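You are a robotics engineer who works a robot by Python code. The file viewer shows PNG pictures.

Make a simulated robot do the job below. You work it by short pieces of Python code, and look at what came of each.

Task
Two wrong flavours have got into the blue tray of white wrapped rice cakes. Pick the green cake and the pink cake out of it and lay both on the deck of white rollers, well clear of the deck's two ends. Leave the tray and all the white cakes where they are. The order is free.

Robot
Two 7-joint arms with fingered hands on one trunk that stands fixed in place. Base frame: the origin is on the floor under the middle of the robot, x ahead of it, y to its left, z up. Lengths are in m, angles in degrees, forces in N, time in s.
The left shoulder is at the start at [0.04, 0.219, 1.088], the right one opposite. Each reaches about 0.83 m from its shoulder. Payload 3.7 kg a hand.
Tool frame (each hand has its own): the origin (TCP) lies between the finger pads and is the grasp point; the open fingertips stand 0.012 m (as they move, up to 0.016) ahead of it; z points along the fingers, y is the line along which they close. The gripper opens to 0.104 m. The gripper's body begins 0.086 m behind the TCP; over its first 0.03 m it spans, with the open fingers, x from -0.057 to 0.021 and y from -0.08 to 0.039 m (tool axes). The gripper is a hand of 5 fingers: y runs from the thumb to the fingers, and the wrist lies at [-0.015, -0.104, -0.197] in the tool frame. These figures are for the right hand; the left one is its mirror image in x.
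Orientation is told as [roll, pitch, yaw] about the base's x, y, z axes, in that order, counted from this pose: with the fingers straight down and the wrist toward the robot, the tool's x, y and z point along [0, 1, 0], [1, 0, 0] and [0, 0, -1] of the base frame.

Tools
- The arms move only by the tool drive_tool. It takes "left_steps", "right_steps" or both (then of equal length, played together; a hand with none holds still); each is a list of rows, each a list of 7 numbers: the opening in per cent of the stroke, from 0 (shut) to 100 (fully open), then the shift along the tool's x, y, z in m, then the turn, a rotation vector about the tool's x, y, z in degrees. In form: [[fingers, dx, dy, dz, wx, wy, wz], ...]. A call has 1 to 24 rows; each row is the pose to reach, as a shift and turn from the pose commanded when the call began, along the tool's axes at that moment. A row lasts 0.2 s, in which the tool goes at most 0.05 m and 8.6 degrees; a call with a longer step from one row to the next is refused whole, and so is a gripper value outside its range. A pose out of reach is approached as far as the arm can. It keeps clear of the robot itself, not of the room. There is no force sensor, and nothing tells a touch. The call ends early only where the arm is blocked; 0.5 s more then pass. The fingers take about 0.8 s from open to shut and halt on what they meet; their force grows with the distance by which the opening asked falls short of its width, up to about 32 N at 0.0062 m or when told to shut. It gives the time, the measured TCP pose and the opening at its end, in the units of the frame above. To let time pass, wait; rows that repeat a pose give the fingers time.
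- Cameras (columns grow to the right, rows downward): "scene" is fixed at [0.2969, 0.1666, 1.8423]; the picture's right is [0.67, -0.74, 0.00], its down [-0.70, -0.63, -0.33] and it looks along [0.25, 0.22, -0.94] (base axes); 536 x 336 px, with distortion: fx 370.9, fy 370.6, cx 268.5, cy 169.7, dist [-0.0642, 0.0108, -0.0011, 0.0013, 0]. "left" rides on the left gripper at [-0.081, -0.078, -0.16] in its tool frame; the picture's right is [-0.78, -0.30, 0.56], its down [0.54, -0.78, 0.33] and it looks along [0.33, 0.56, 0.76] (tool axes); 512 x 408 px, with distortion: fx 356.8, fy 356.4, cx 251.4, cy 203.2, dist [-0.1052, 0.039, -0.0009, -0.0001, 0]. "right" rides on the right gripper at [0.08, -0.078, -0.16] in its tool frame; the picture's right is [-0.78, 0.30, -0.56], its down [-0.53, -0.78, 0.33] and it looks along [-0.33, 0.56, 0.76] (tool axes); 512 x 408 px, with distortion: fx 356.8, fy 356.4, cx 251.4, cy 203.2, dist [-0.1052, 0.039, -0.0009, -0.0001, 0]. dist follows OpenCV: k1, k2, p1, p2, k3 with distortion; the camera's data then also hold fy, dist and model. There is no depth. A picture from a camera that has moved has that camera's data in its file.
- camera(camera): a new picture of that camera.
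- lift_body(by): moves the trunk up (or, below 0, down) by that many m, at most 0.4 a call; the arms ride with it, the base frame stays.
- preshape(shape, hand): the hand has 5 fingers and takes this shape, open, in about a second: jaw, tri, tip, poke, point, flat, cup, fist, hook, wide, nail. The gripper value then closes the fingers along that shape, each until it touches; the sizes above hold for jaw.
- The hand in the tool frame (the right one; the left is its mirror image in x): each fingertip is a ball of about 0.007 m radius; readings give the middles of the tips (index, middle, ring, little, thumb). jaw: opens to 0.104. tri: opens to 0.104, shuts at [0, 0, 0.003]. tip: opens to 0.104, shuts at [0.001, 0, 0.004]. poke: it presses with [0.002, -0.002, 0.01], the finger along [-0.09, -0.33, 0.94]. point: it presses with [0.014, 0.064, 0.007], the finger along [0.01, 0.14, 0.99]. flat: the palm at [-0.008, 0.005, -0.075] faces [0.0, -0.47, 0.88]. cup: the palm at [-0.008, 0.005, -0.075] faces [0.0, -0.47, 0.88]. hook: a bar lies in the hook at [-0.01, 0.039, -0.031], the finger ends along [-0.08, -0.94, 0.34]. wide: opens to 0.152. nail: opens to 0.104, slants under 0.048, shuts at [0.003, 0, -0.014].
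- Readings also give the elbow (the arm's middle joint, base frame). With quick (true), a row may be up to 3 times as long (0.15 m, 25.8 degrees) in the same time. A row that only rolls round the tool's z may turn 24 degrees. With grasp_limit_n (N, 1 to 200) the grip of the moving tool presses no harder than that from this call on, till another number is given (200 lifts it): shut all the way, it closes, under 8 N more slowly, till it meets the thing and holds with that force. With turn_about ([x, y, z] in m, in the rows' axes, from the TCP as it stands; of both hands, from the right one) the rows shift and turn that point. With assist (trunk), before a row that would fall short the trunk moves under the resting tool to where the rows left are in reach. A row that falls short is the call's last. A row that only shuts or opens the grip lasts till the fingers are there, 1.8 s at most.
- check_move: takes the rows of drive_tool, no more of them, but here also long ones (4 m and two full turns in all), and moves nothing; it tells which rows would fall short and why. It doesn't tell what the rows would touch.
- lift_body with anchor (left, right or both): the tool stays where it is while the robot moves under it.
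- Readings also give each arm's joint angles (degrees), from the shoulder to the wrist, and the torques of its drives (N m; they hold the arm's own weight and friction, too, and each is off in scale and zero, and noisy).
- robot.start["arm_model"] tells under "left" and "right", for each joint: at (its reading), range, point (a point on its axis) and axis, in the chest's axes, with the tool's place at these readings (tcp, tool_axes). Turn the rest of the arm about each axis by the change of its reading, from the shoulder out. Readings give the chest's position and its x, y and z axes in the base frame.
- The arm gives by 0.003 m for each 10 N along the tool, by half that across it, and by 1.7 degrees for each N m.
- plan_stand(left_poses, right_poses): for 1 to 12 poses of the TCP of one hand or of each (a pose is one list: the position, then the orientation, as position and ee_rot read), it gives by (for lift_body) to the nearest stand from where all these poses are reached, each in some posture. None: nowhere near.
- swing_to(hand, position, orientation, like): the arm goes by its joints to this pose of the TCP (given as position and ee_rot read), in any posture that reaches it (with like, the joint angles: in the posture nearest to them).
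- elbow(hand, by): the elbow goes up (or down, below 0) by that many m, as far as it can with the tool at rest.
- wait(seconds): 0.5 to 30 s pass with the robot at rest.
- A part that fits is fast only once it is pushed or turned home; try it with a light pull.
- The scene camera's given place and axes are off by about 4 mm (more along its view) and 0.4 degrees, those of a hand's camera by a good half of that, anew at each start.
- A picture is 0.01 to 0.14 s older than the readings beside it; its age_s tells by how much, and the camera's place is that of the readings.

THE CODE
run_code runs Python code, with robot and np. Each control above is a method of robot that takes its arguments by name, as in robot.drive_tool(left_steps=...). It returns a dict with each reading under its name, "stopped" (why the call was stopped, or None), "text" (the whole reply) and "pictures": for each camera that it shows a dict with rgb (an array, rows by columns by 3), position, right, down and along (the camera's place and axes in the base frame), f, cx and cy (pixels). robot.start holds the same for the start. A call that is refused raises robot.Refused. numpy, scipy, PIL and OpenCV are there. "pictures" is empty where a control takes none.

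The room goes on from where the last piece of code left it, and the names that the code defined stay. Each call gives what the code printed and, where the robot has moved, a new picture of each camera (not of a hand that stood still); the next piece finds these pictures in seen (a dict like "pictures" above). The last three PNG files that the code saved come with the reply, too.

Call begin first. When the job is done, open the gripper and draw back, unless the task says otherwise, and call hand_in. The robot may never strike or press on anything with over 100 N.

Request:
begin()

```text
The code runs in /workdir/runs/start0.
t: 0.0
left_position: [0.3082, 0.4464, 0.9668]
left_ee_rot: [-0.2, 0.0, -0.1]
left_gripper_width: 0.1035
left_shape: jaw
left_fingertips: [[-0.0055, 0.0576, 0.0029], [0.0107, 0.0598, 0.0036], [0.0274, 0.0602, -0.0002], [0.043, 0.0565, -0.0188], [0.0001, -0.06, 0.0016]]
left_joint angles: [-28.1, 63.2, 65.7, 128.9, 80.3, -95.4, 13.9]
left_joint torques: [2.01, 8.74, 3.22, 0.36, -0.19, 0.64, -0.05]
left_elbow: [-0.0143, 0.5118, 0.975]
right_position: [0.4564, 0.012, 1.0558]
right_ee_rot: [0.0, 0.0, -0.1]
right_gripper_width: 0.1037
right_shape: jaw
right_fingertips: [[0.0061, 0.0577, 0.0022], [-0.0108, 0.0587, 0.004], [-0.0278, 0.0589, -0.0001], [-0.0439, 0.0574, -0.0188], [0.0003, -0.0594, 0.0015]]
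right_joint angles: [110.9, 17.1, -82.0, 102.6, -104.4, 96.3, -96.2]
right_joint torques: [14.53, 0.44, 7.81, -1.44, -0.96, 0.02, 0.01]
right_elbow: [0.3283, -0.2933, 1.2004]
trunk travel left (down, up): [-0.325, 0.146]
chest position: [0.0001, 0.0021, 1.0878]
chest axes: [[1.0, -0.0004, -0.0006], [0.0004, 1.0, -0.0019], [0.0006, 0.0019, 1.0]]
at 0 s; pictures: scene, right, left
```

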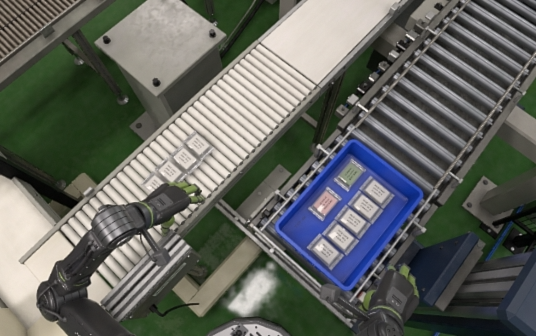

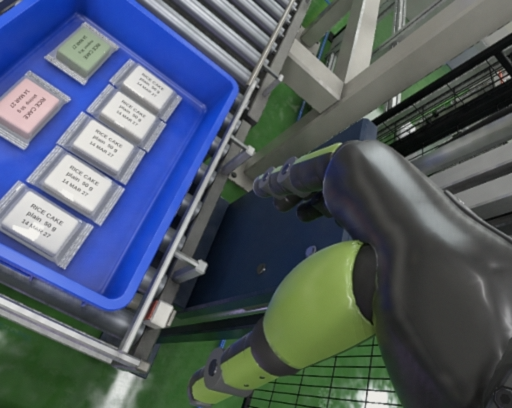

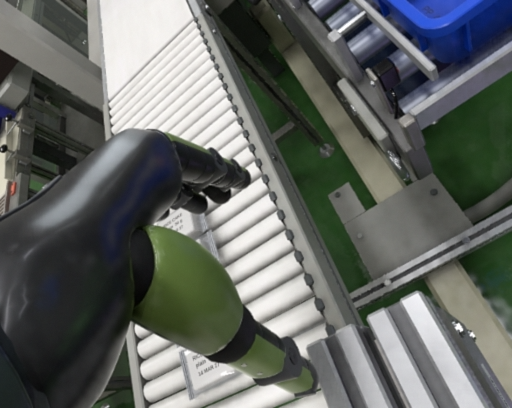

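```python
import cv2, json
from PIL import Image
print(robot.start.keys())
for k,v in robot.start['pictures'].items():
    print(k, {a:b for a,b in v.items() if a!='rgb'})
print(robot.start['arm_model'])
def save(img,name,s=3,crop=None):
    if crop: img=img[crop[1]:crop[3],crop[0]:crop[2]]
    Image.fromarray(cv2.resize(np.ascontiguousarray(img),None,fx=s,fy=s,interpolation=cv2.INTER_CUBIC)).save(name)
P0=robot.start['pictures']
save(P0['scene']['rgb'],'scene.png',3)
save(P0['right']['rgb'],'right.png',3)
save(P0['left']['rgb'],'left.png',3)
```

```text
dict_keys(['stopped', 'text', 't', 'left_position', 'left_ee_rot', 'left_gripper_width', 'left_shape', 'left_fingertips', 'left_joint angles', 'left_joint torques', 'left_elbow', 'right_position', 'right_ee_rot', 'right_gripper_width', 'right_shape', 'right_fingertips', 'right_joint angles', 'right_joint torques', 'right_elbow', 'trunk travel left (down, up)', 'chest position', 'chest axes', 'pictures', 'arm_model'])
scene {'position': array([0.2969, 0.1666, 1.8423]), 'right': array([ 0.6685, -0.7437,  0.    ]), 'down': array([-0.701 , -0.6301, -0.334 ]), 'along': array([ 0.2484,  0.2232, -0.9426]), 'f': 370.9, 'cx': 268.5, 'cy': 169.7, 'fy': 370.6, 'dist': array([-0.0642,  0.0108, -0.0011,  0.0013,  0.    ]), 'model': 'radial', 'age_s': 0.076}
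right {'position': array([0.3797, 0.0916, 1.2161]), 'right': array([ 0.2941, -0.7774,  0.5561]), 'down': array([-0.7787, -0.5322, -0.3322]), 'along': array([ 0.5542, -0.3353, -0.7619]), 'f': 356.8, 'cx': 251.4, 'cy': 203.2, 'fy': 356.4, 'dist': array([-1.052e-01,  3.900e-02, -9.000e-04, -1.000e-04,  0.000e+00]), 'model': 'radial', 'age_s': 0.043}
left {'position': array([0.2292, 0.3653, 1.1262]), 'right': array([-0.2969, -0.7768, -0.5553]), 'down': array([-0.7771,  0.5345, -0.3323]), 'along': array([ 0.5549,  0.3329, -0.7624]), 'f': 356.8, 'cx': 251.4, 'cy': 203.2, 'fy': 356.4, 'dist': array([-1.052e-01,  3.900e-02, -9.000e-04, -1.000e-04,  0.000e+00]), 'model': 'radial', 'age_s': 0.032}
{'left': {'at': [-28.14, 63.22, 65.68, 128.9, 80.32, -95.41, 13.92], 'range': [[-66.0, 170.0], [-23.0, 147.0], [-147.0, 147.0], [2.0, 144.0], [-164.0, 164.0], [-115.0, 115.0], [-172.0, 172.0]], 'point': [[0.0393, 0.1485, 0.0009], [0.0393, 0.2171, 0.001], [0.0191, 0.3021, -0.0366], [-0.0131, 0.5087, -0.114], [0.0599, 0.505, -0.0521], [0.2021, 0.4568, 0.0787], [0.2352, 0.4569, 0.0348]], 'axis': [[0.0, -1.0, -0.0019], [0.8821, 0.0009, -0.4711], [0.2123, -0.8935, 0.3958], [0.6306, -0.1841, -0.7539], [-0.7143, 0.2423, -0.6566], [-0.1932, -0.97, -0.1477], [-0.6023, -0.0016, 0.7983]], 'slides': [False, False, False, False, False, False, False], 'tcp': [0.3066, 0.4422, -0.1186], 'tool_axes': [[0.0013, 1.0, 0.0029], [1.0, -0.0013, 0.0006], [0.0006, 0.0029, -1.0]]}, 'right': {'at': [110.91, 17.08, -81.96, 102.63, -104.39, 96.29, -96.19], 'range': [[-66.0, 170.0], [-23.0, 147.0], [-147.0, 147.0], [2.0, 144.0], [-164.0, 164.0], [-115.0, 115.0], [-172.0, 172.0]], 'point': [[0.0393, -0.1527, 0.0003], [0.0393, -0.2212, 0.0002], [0.1243, -0.2492, 0.0327], [0.3269, -0.2957, 0.1132], [0.3473, -0.2048, 0.1355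], [0.3514, -0.0081, 0.1666], [0.3846, -0.008, 0.1227]], 'axis': [[0.0, -1.0, -0.0019], [0.3576, 0.0018, -0.9339], [0.8927, -0.2944, 0.3412], [-0.3924, -0.1355, 0.9097], [0.021, 0.9875, 0.1561], [-0.7932, 0.1115, -0.5987], [0.6026, 0.0024, -0.798]], 'slides': [False, False, False, False, False, False, False], 'tcp': [0.4561, 0.0075, -0.0305], 'tool_axes': [[0.0015, 1.0, 0.0041], [1.0, -0.0015, 0.001], [0.001, 0.0041, -1.0]]}}
at 0 s; pictures: scene.png, right.png, left.png
```

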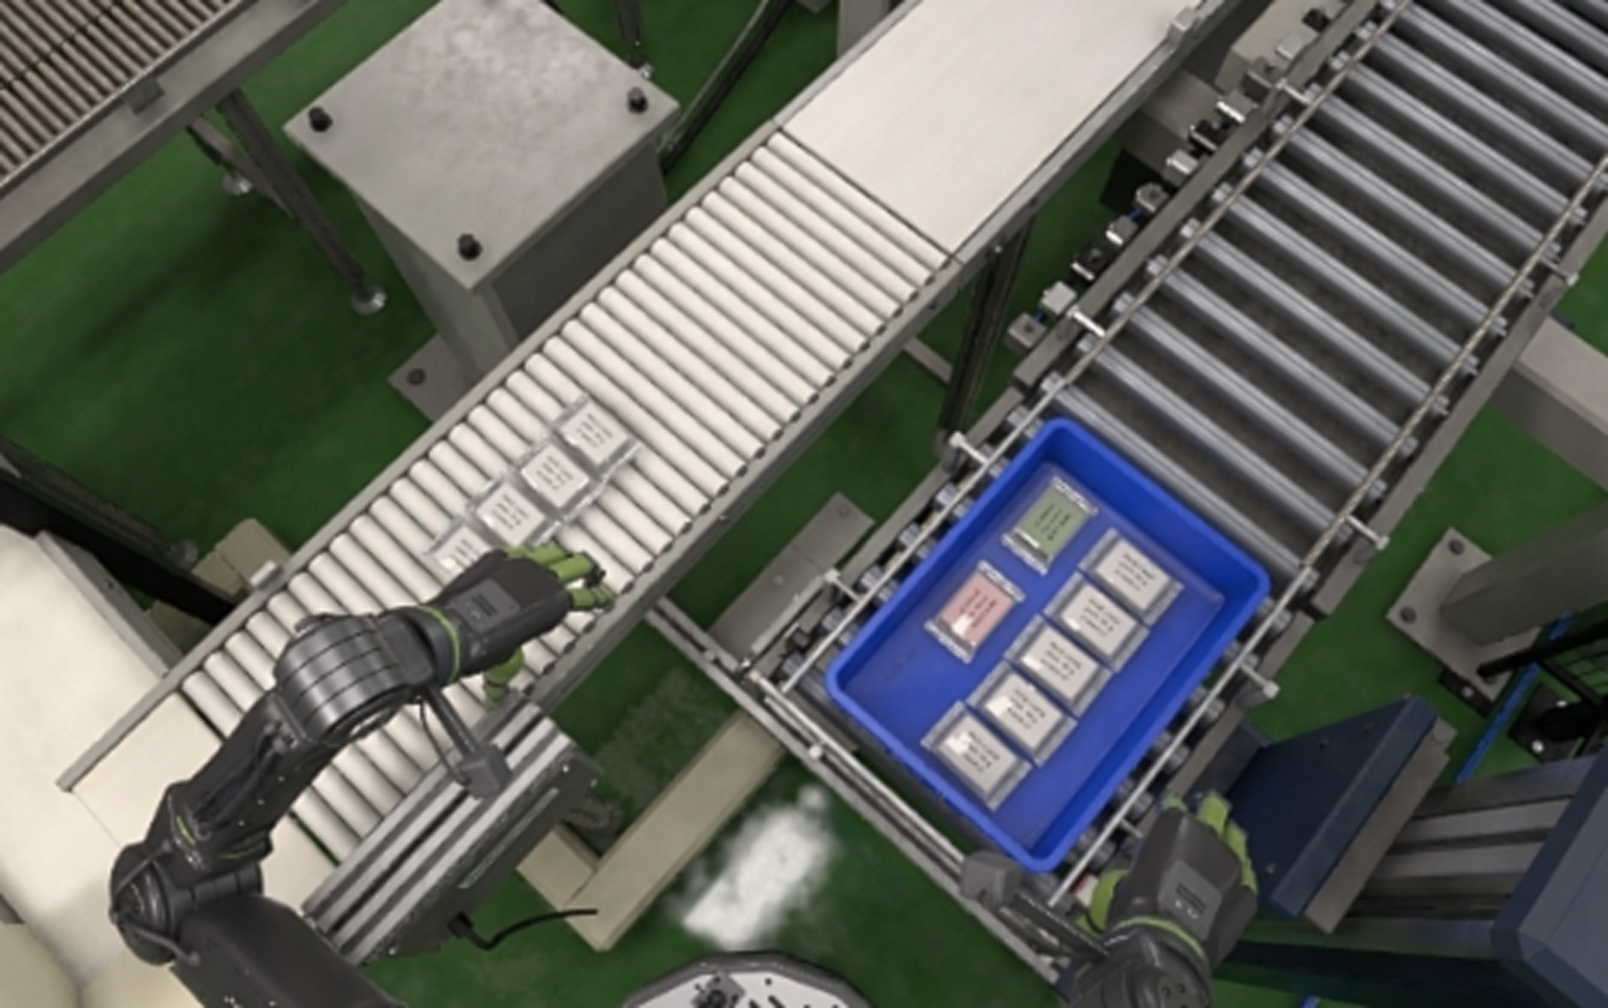

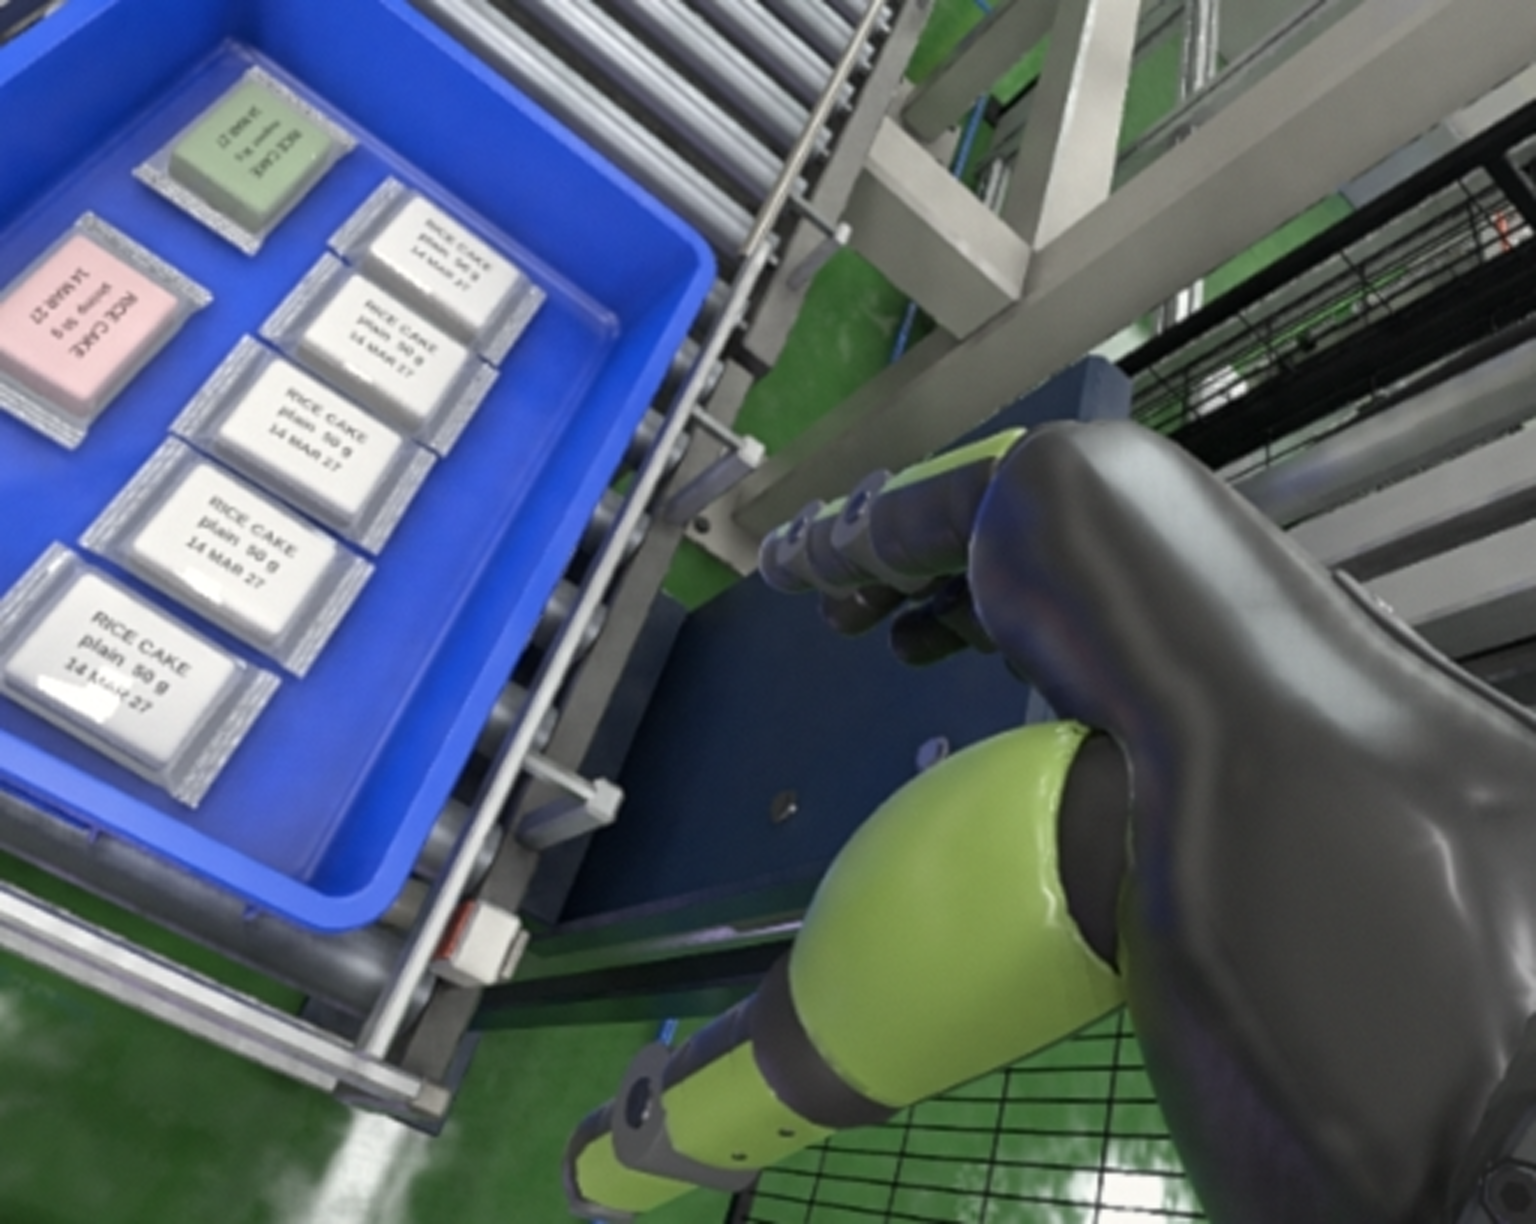

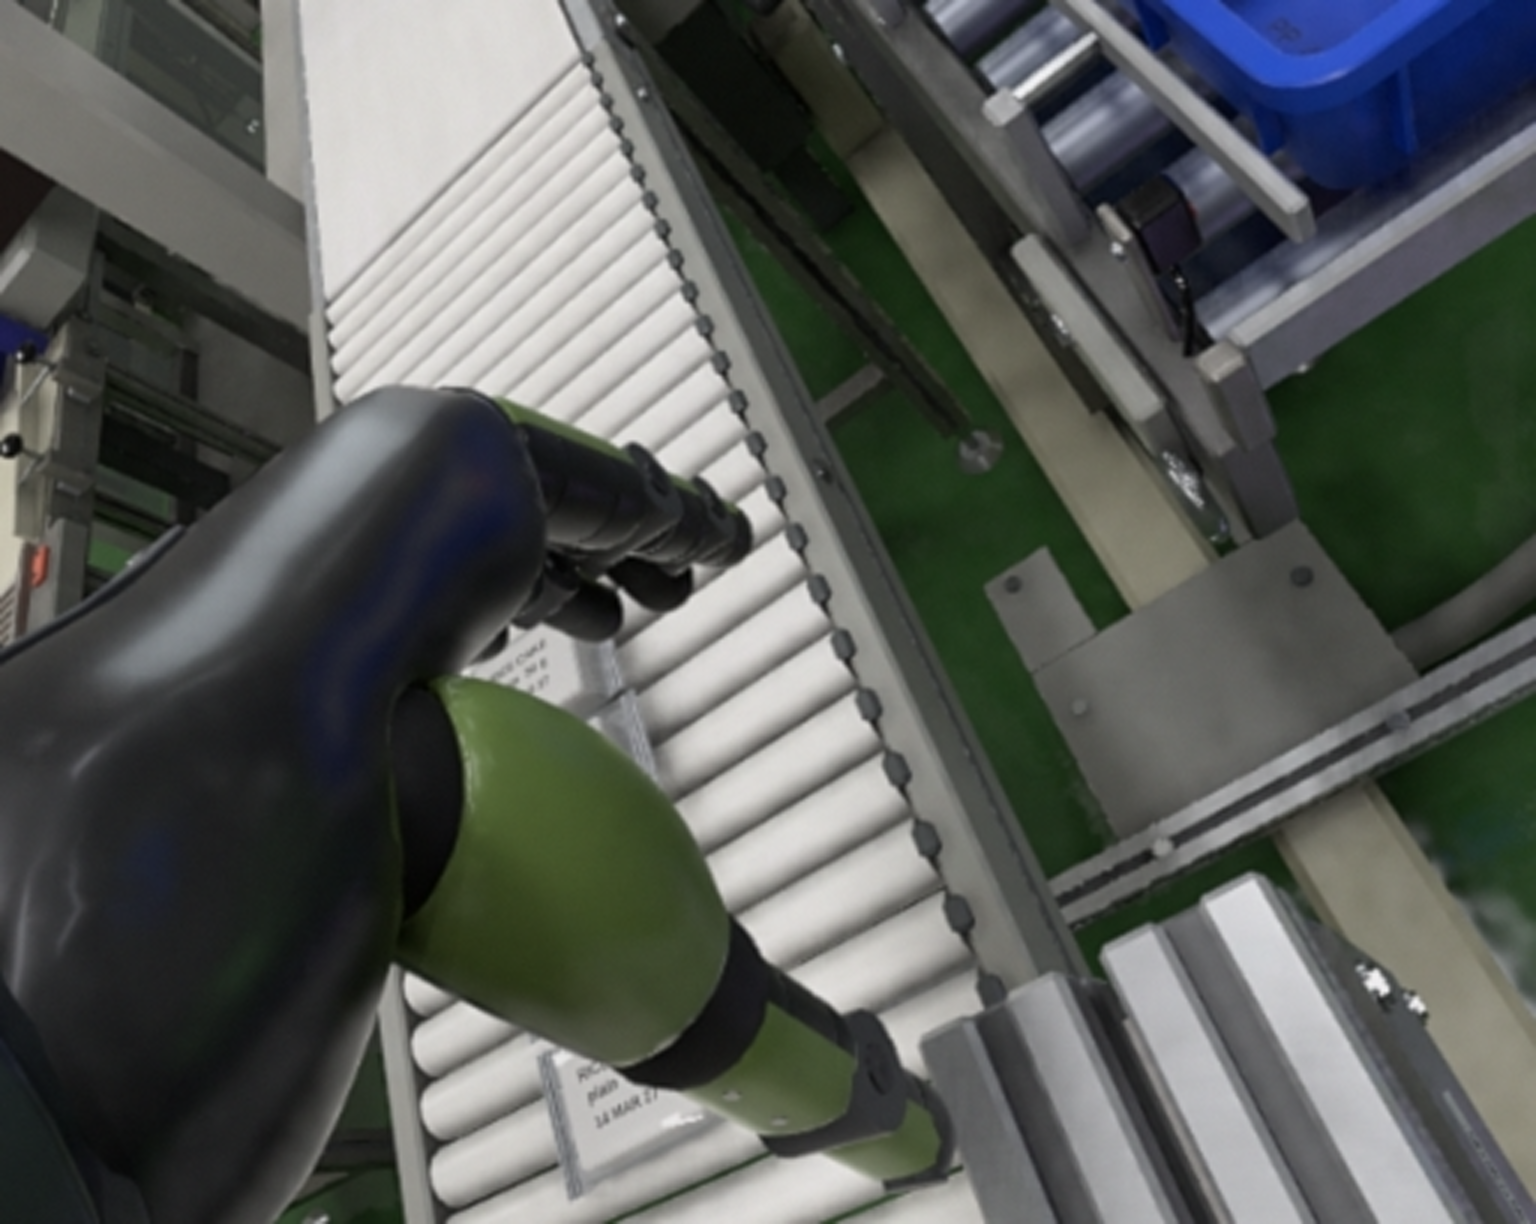

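```python
from scipy.spatial.transform import Rotation as Rot
np.set_printoptions(precision=4,suppress=True,linewidth=150)
def KD(p): return np.array([[p['f'],0,p['cx']],[0,p.get('fy',p['f']),p['cy']],[0,0,1.]]), np.array(p['dist'],float)
def RC(p): return np.array([p['right'],p['down'],p['along']]).T
def ray(p,u,v):
    K,D=KD(p)
    x=cv2.undistortPointsIter(np.array([[[u,v]]],float),K,D,None,None,(3,50,1e-9))[0,0]
    d=RC(p)@np.array([x[0],x[1],1]); return np.array(p['position']),d/np.linalg.norm(d)
def onz(p,u,v,z):
    o,d=ray(p,u,v); return o+d*(z-o[2])/d[2]
def proj(p,X):
    K,D=KD(p); X=np.atleast_2d(np.array(X,float))
    c=(X-p['position'])@RC(p)
    return cv2.projectPoints(c,np.zeros(3),np.zeros(3),K,D)[0][:,0]
def tri(obs):
    A=np.zeros((3,3));b=np.zeros(3);rs=[]
    for p,u,v in obs:
        o,d=ray(p,u,v);M=np.eye(3)-np.outer(d,d);A+=M;b+=M@o;rs.append((o,M))
    X=np.linalg.solve(A,b)
    return X,[round(float(np.linalg.norm(M@(X-o))),4) for o,M in rs]
def u3(p,u,v,s=3,off=(0,0)): return (p,(u+.5)/s-.5+off[0],(v+.5)/s-.5+off[1])
S,Rr,L=P0['scene'],P0['right'],P0['left']
for n,a,b in [('green c',(1051,524),(255,147)),('pink c',(975,609),(75,318)),('w1',(1133,572),(445,255)),('w5',(975,755),(118,668)),('w3',(1058,664),(312,433)),
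 ('g corner near right',(1043,574),(251,255)),('g near left',(1003,541),(133,173)),('g far right',(1097,510),(357,143)),('g far left',(1058,477),(254,66)),
 ('p far right',(1026,594),(214,299)),('p far left',(984,562),(87,212)),('p near right',(966,662),(75,447)),
 ('rim far right',(1268,582),(714,260)),('rim near right',(1043,869),(345,928))]:
    print(n,tri([u3(S,*a),u3(Rr,*b)]))
for n,a,b in [('rim near left',(828,682),(1285,92)),('deck far right',(950,254),(583,62)),('deck far left',(781,126),(328,303)),('rail end',(787,688),(1298,210))]:
    print(n,tri([u3(S,*a),u3(L,*b)]))
save(S['rgb'],'scene.png',8,(260,130,440,300))
```

```text
green c (array([0.7139, 0.2188, 0.8265]), [0.0035, 0.0035])
pink c (array([0.6022, 0.2221, 0.8156]), [0.0026, 0.0026])
w1 (array([0.7259, 0.1303, 0.8295]), [0.0034, 0.0034])
w5 (array([0.4979, 0.135 , 0.8052]), [0.0027, 0.0027])
w3 (array([0.608 , 0.1291, 0.8309]), [0.0039, 0.0039])
g corner near right (array([0.6734, 0.1934, 0.8151]), [0.0041, 0.0041])
g near left (array([0.6713, 0.2446, 0.8195]), [0.0022, 0.0022])
g far right (array([0.7588, 0.1934, 0.8187]), [0.0045, 0.0045])
g far left (array([0.7597, 0.2453, 0.8194]), [0.0023, 0.0023])
p far right (array([0.6493, 0.1938, 0.8078]), [0.004, 0.004])
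p far left (array([0.6425, 0.2449, 0.8202]), [0.0023, 0.0023])
p near right (array([0.5612, 0.1953, 0.8039]), [0.0043, 0.0043])
rim far right (array([0.7772, 0.0326, 0.8816]), [0.0049, 0.0049])
rim near right (array([0.4384, 0.0397, 0.9142]), [0.003, 0.003])
rim near left (array([0.4435, 0.2734, 0.8884]), [0.0002, 0.0002])
deck far right (array([0.8925, 0.4881, 0.8036]), [0.0055, 0.0055])
deck far left (array([0.8967, 0.7364, 0.8044]), [0.007, 0.007])
rail end (array([0.4143, 0.2938, 0.8848]), [0.0034, 0.0034])
at 0 s; pictures: scene.png
```

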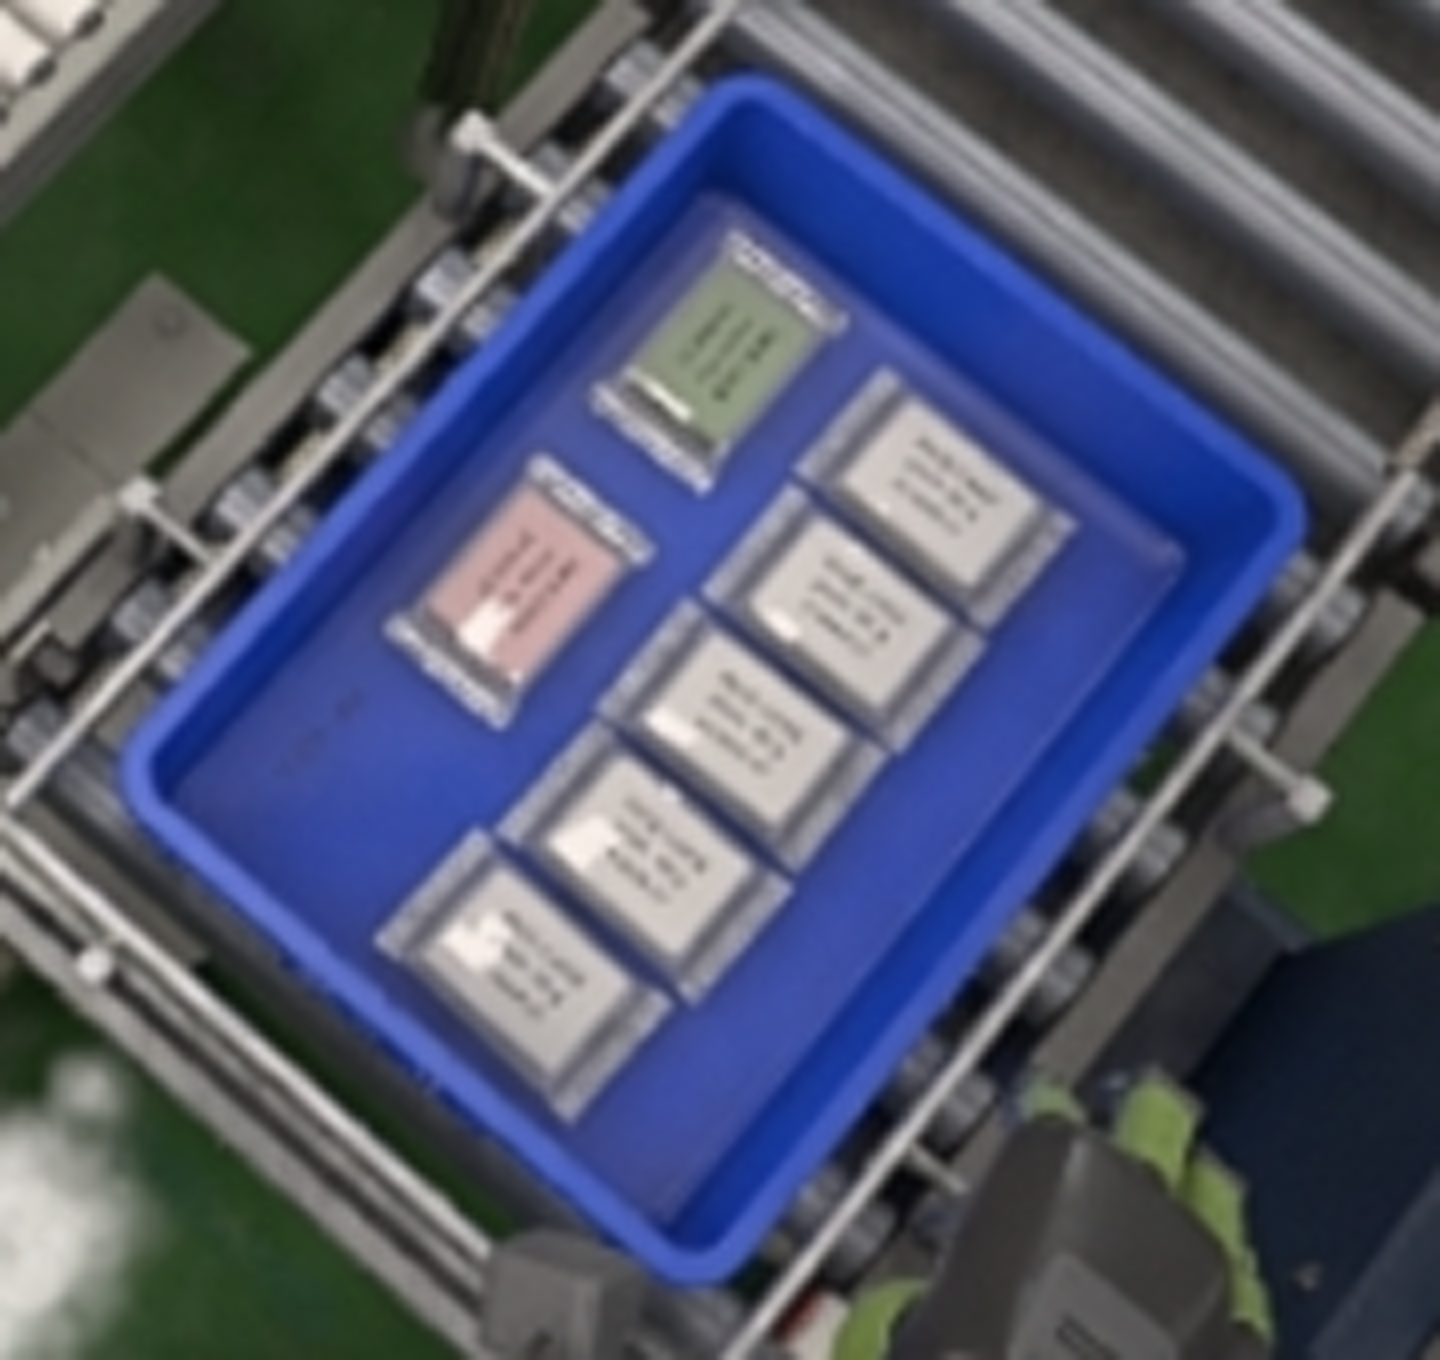

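```python
R0=np.array([[0,1,0],[1,0,0],[0,0,-1.]]).T
def RM(rpy): return Rot.from_euler('xyz',rpy,degrees=True).as_matrix()@R0
def RPY(R): return Rot.from_matrix(R@R0.T).as_euler('xyz',degrees=True)
last=dict(robot.start); grip={'left':100,'right':100}
def upd(r):
    global last
    last=r; return r
def pose(h): return np.array(last[h+'_position']),RM(last[h+'_ee_rot'])
def rows_to(h,p,R,g=None,step=0.03,ang=6,start=None):
    p0,Rc=pose(h) if start is None else start
    d=Rc.T@(np.array(p)-p0); w=Rot.from_matrix(Rc.T@R).as_rotvec(degrees=True)
    n=max(1,int(np.ceil(max(np.linalg.norm(d)/step,np.linalg.norm(w)/ang))))
    g=grip[h] if g is None else g
    return [[g,*map(float,d*(i+1)/n),*map(float,w*(i+1)/n)] for i in range(n)]
def show(h='left'):
    print(h,last[h+'_position'],last[h+'_ee_rot'],'w',last[h+'_gripper_width'],'stopped',last['stopped'],'\n  q',last[h+'_joint angles'],'tau',last[h+'_joint torques'],'elbow',last[h+'_elbow'],'chest',last['chest position'])
def go(h,p,rpy=None,g=None,step=0.03,ang=6,quiet=False,**kw):
    R=pose(h)[1] if rpy is None else (RM(rpy) if np.ndim(rpy)==1 else rpy)
    if g is not None: grip[h]=g
    while True:
        rows=rows_to(h,p,R,step=step,ang=ang)
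        r=upd(robot.drive_tool(**{h+'_steps':rows[:24]},**kw))
        if len(rows)<=24 or r['stopped']: break
    if not quiet: show(h)
    return r
def chk(h,p,rpy):
    rows=rows_to(h,p,RM(rpy),step=0.05,ang=8)
    if len(rows)>24: rows=rows[1::2]
    print(robot.check_move(**{h+'_steps':rows})['text'])
def cam(n): return robot.camera(camera=n)['pictures'][n]
go('left',[0.32,0.4464,1.04],[0,0,0])
chk('left',[0.58,0.36,1.04],[0,0,-45])
```

```text
left [0.3184, 0.4435, 1.0384] [-0.2, 0.1, -0.1] w 0.1035 stopped None 
  q [-23.0, 75.4, 68.7, 122.1, 88.1, -100.6, 18.7] tau [3.41, 10.24, 3.41, -0.42, -0.21, 0.55, -0.04] elbow [0.0209, 0.5331, 1.0294] chest [0.0002, 0.0022, 1.0878]
every row is in reach
left fingertips at the last pose, as now bent (base frame): [[0.618, 0.317, 1.039], [0.63, 0.328, 1.038], [0.643, 0.339, 1.042], [0.652, 0.352, 1.061], [0.539, 0.403, 1.04]]
at 2 s; pictures: scene, left
```

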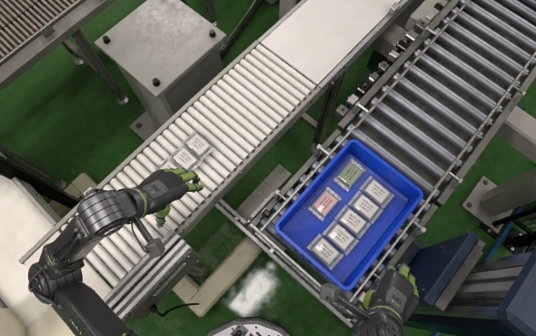

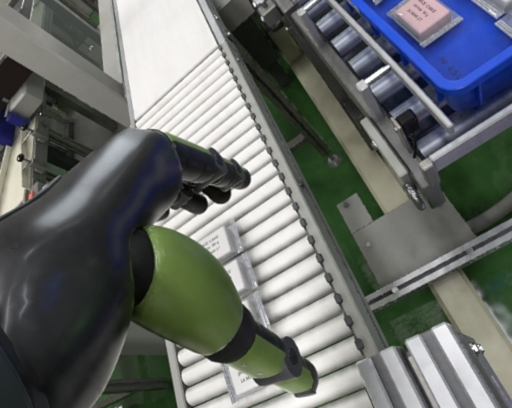

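```python
V={}
V['L1']=seen['left']
go('left',[0.58,0.34,1.03],[0,0,-45])
V['L2']=cam('left'); V['S2']=cam('scene'); V['R2']=cam('right')
save(V['L2']['rgb'],'left.png',3); save(V['S2']['rgb'],'scene.png',3)
```

```text
left [0.5813, 0.344, 1.0317] [0.1, 0.5, -45.2] w 0.1038 stopped None 
  q [-56.8, 129.7, 58.9, 64.2, 132.8, -65.6, -40.0] tau [13.02, 3.66, 4.29, -1.98, 0.4, 0.58, -0.02] elbow [0.2265, 0.4524, 1.1985] chest [0.0034, 0.0025, 1.0894]
at 4 s; pictures: scene, left, left.png, scene.png
```

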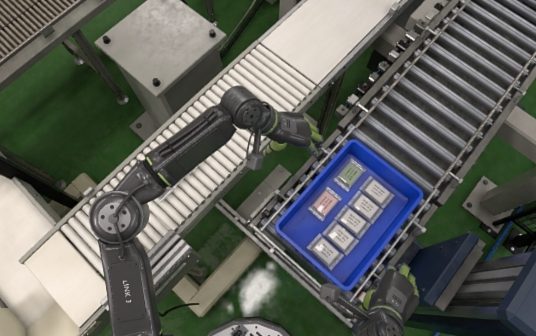

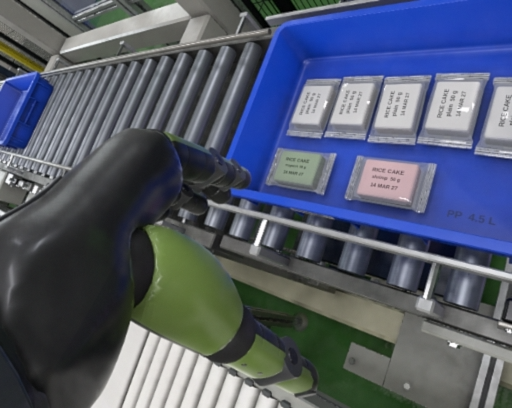

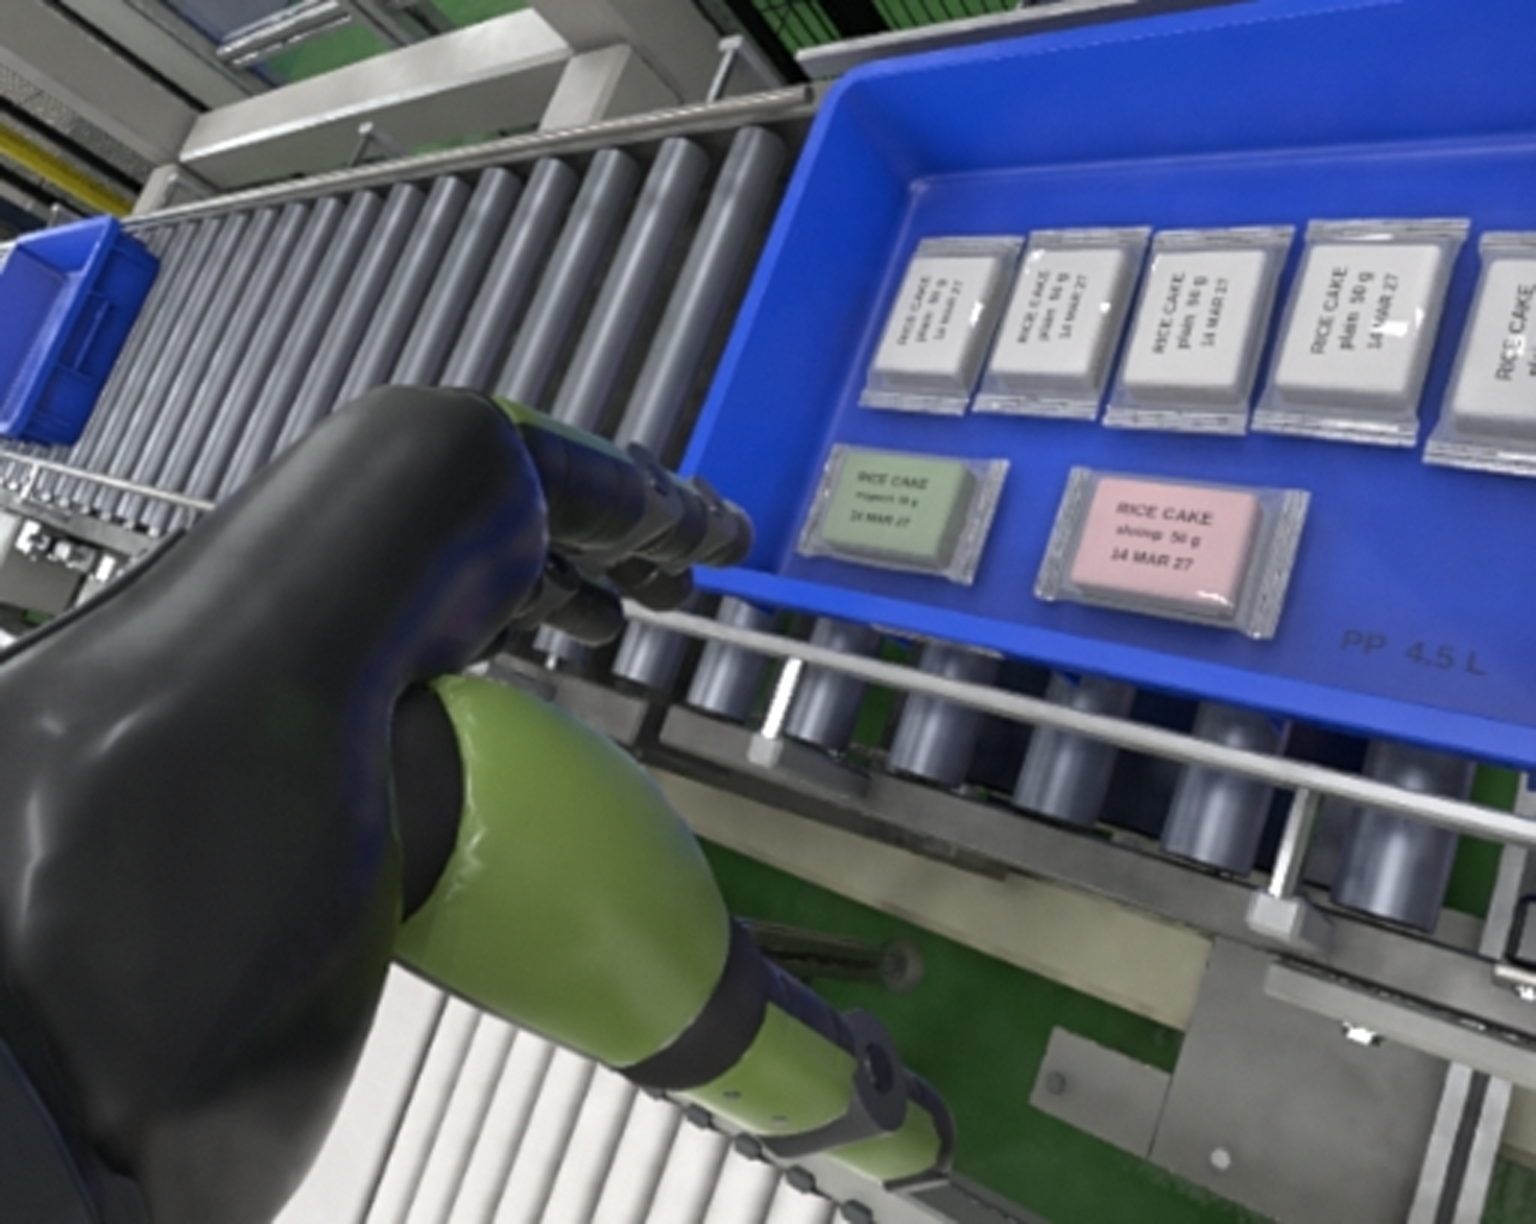

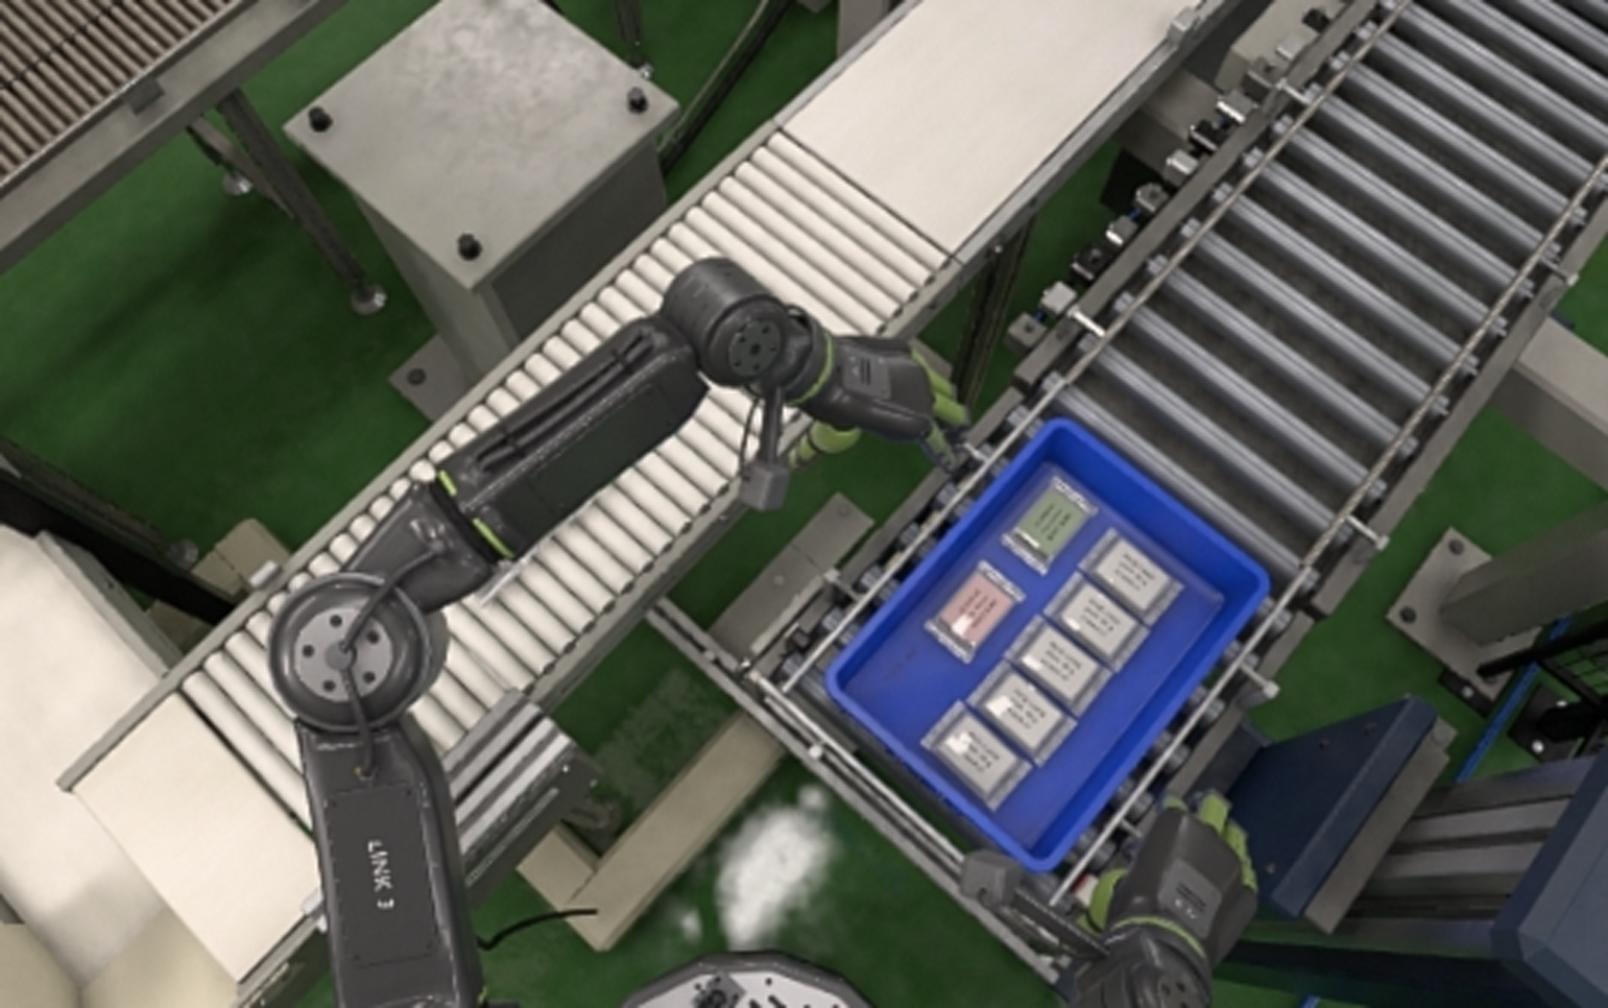

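```python
L2=V['L2']
def u8(u,v): return u3(S,u,v,8,(260,130))
pts={
'g near right':((706,491),(251,255),(1009,460)),
'g near left':((592,393),(133,173),(972,585)),
'g far right':((848,322),(357,143),(836,445)),
'g far left':((732,232),(254,66),(797,555)),
'p far right':((656,550),(214,299),(1072,466)),
'p far left':((541,456),(87,212),(1034,598)),
'p near right':((503,728),(75,447),(1311,492)),
'p near left':((385,628),None,(1272,639)),
'w1 far left':((886,368),(391,178),(861,405)),
'w1 near left':((797,470),(328,246),(963,414)),
'w1 far right':((1079,523),(546,293),(921,238)),
'w3 far left':((692,598),(247,334),(1104,426)),
'w3 near left':((596,712),(170,431),(1246,434)),
'w4 near left':((497,831),(80,544),(1416,446)),
'floor far right':((1180,555),(612,324),(915,186)),
'g text':((728,345),(258,143),(887,499)),
'p text':((528,585),(90,307),(1158,535)),
}
for n,(a,b,c) in pts.items():
    o=[u8(*a)]+([u3(Rr,*b)] if b else [])+[u3(L2,*c)]
    print(n,tri(o), tri(o[1:]) if b else '')
def ortho(p,z,x0,x1,y0,y1,res=0.0004,grid=0.02):
    xs=np.arange(x1,x0,-res); ys=np.arange(y1,y0,-res)
    X,Y=np.meshgrid(xs,ys,indexing='ij')
    uv=proj(p,np.c_[X.ravel(),Y.ravel(),np.full(X.size,z)]).reshape(*X.shape,2).astype(np.float32)
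    im=cv2.remap(np.ascontiguousarray(p['rgb']),uv[...,0],uv[...,1],cv2.INTER_CUBIC)
    ov=im.copy()
    for x in np.arange(np.ceil(x0/grid)*grid,x1,grid):
        r=int(round((x1-x)/res)); cv2.line(ov,(0,r),(im.shape[1],r),(255,255,0),1); cv2.putText(im,'%.2f'%x,(2,r-2),0,0.45,(255,0,0),1);cv2.putText(ov,'%.2f'%x,(2,r-2),0,0.45,(255,0,0),1)
    for y in np.arange(np.ceil(y0/grid)*grid,y1,grid):
        c=int(round((y1-y)/res)); cv2.line(ov,(c,0),(c,im.shape[0]),(255,255,0),1); cv2.putText(im,'%.2f'%y,(c+2,12),0,0.45,(255,0,0),1);cv2.putText(ov,'%.2f'%y,(c+2,12),0,0.45,(255,0,0),1)
    return cv2.addWeighted(im,0.7,ov,0.3,0)
```

```text
g near right (array([0.6652, 0.1896, 0.8331]), [0.0059, 0.0042, 0.003]) (array([0.6668, 0.1862, 0.8302]), [0.0017, 0.0017])
g near left (array([0.6672, 0.2426, 0.8299]), [0.0063, 0.0034, 0.0033]) (array([0.6669, 0.2393, 0.8292]), [0.0009, 0.0009])
g far right (array([0.7502, 0.1902, 0.833 ]), [0.0061, 0.0043, 0.0029]) (array([0.7526, 0.1866, 0.8299]), [0.0016, 0.0016])
g far left (array([0.7511, 0.243 , 0.8318]), [0.0062, 0.004, 0.003]) (array([0.7535, 0.2398, 0.8291]), [0.0013, 0.0013])
p far right (array([0.6378, 0.1892, 0.8323]), [0.0062, 0.0046, 0.0035]) (array([0.6405, 0.1854, 0.8283]), [0.002, 0.002])
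p far left (array([0.6384, 0.2426, 0.8307]), [0.005, 0.0031, 0.0028]) (array([0.64  , 0.24  , 0.8286]), [0.0012, 0.0012])
p near right (array([0.5522, 0.1895, 0.8329]), [0.0058, 0.004, 0.0024]) (array([0.5535, 0.1861, 0.8299]), [0.0005, 0.0005])
p near left (array([0.547 , 0.2466, 0.8554]), [0.0012, 0.0012]) 
w1 far left (array([0.7451, 0.1695, 0.8328]), [0.0059, 0.0042, 0.0025]) (array([0.7474, 0.166 , 0.8296]), [0.0013, 0.0013])
w1 near left (array([0.6933, 0.1703, 0.8317]), [0.0058, 0.0043, 0.0028]) (array([0.6951, 0.1667, 0.8286]), [0.0017, 0.0017])
w1 far right (array([0.7424, 0.0844, 0.8357]), [0.005, 0.0041, 0.0019]) (array([0.7445, 0.0807, 0.8323]), [0.0014, 0.0014])
w3 far left (array([0.6317, 0.1705, 0.8324]), [0.0046, 0.0034, 0.0019]) (array([0.6332, 0.1676, 0.8295]), [0.0008, 0.0008])
w3 near left (array([0.5783, 0.1694, 0.8318]), [0.0055, 0.004, 0.0024]) (array([0.58  , 0.1659, 0.8283]), [0.001, 0.001])
w4 near left (array([0.5238, 0.1685, 0.8309]), [0.0058, 0.0041, 0.0024]) (array([0.5251, 0.1648, 0.8274]), [0.0007, 0.0007])
floor far right (array([0.7601, 0.05  , 0.8288]), [0.0049, 0.0048, 0.0026]) (array([0.763 , 0.0457, 0.8247]), [0.0025, 0.0025])
g text (array([0.71  , 0.2161, 0.8405]), [0.0069, 0.0044, 0.0037]) (array([0.7105, 0.2124, 0.8389]), [0.0018, 0.0018])
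p text (array([0.5959, 0.215 , 0.8421]), [0.0058, 0.004, 0.0021]) (array([0.5982, 0.2119, 0.8391]), [0.0, 0.0])
at 4 s; pictures: none, as the robot has not moved
```

```python
a=[ortho(p,0.829,0.42,0.82,0.02,0.32,0.0006) for p in (Rr,L2,S)]
Image.fromarray(np.hstack(a)).save('o1.png')
a=[ortho(p,0.895,0.42,0.82,0.02,0.32,0.0006) for p in (Rr,L2,S)]
Image.fromarray(np.hstack(a)).save('o2.png')
print(tri([u3(Rr,716,258),u3(L2,848,70),u8(1303,510)]),tri([u3(Rr,716,258),u3(L2,848,70)]))
```

```text
(array([0.7706, 0.0334, 0.8918]), [0.0049, 0.0019, 0.0065]) (array([0.7728, 0.0283, 0.8883]), [0.0009, 0.0009])
at 4 s; pictures: o1.png, o2.png
```

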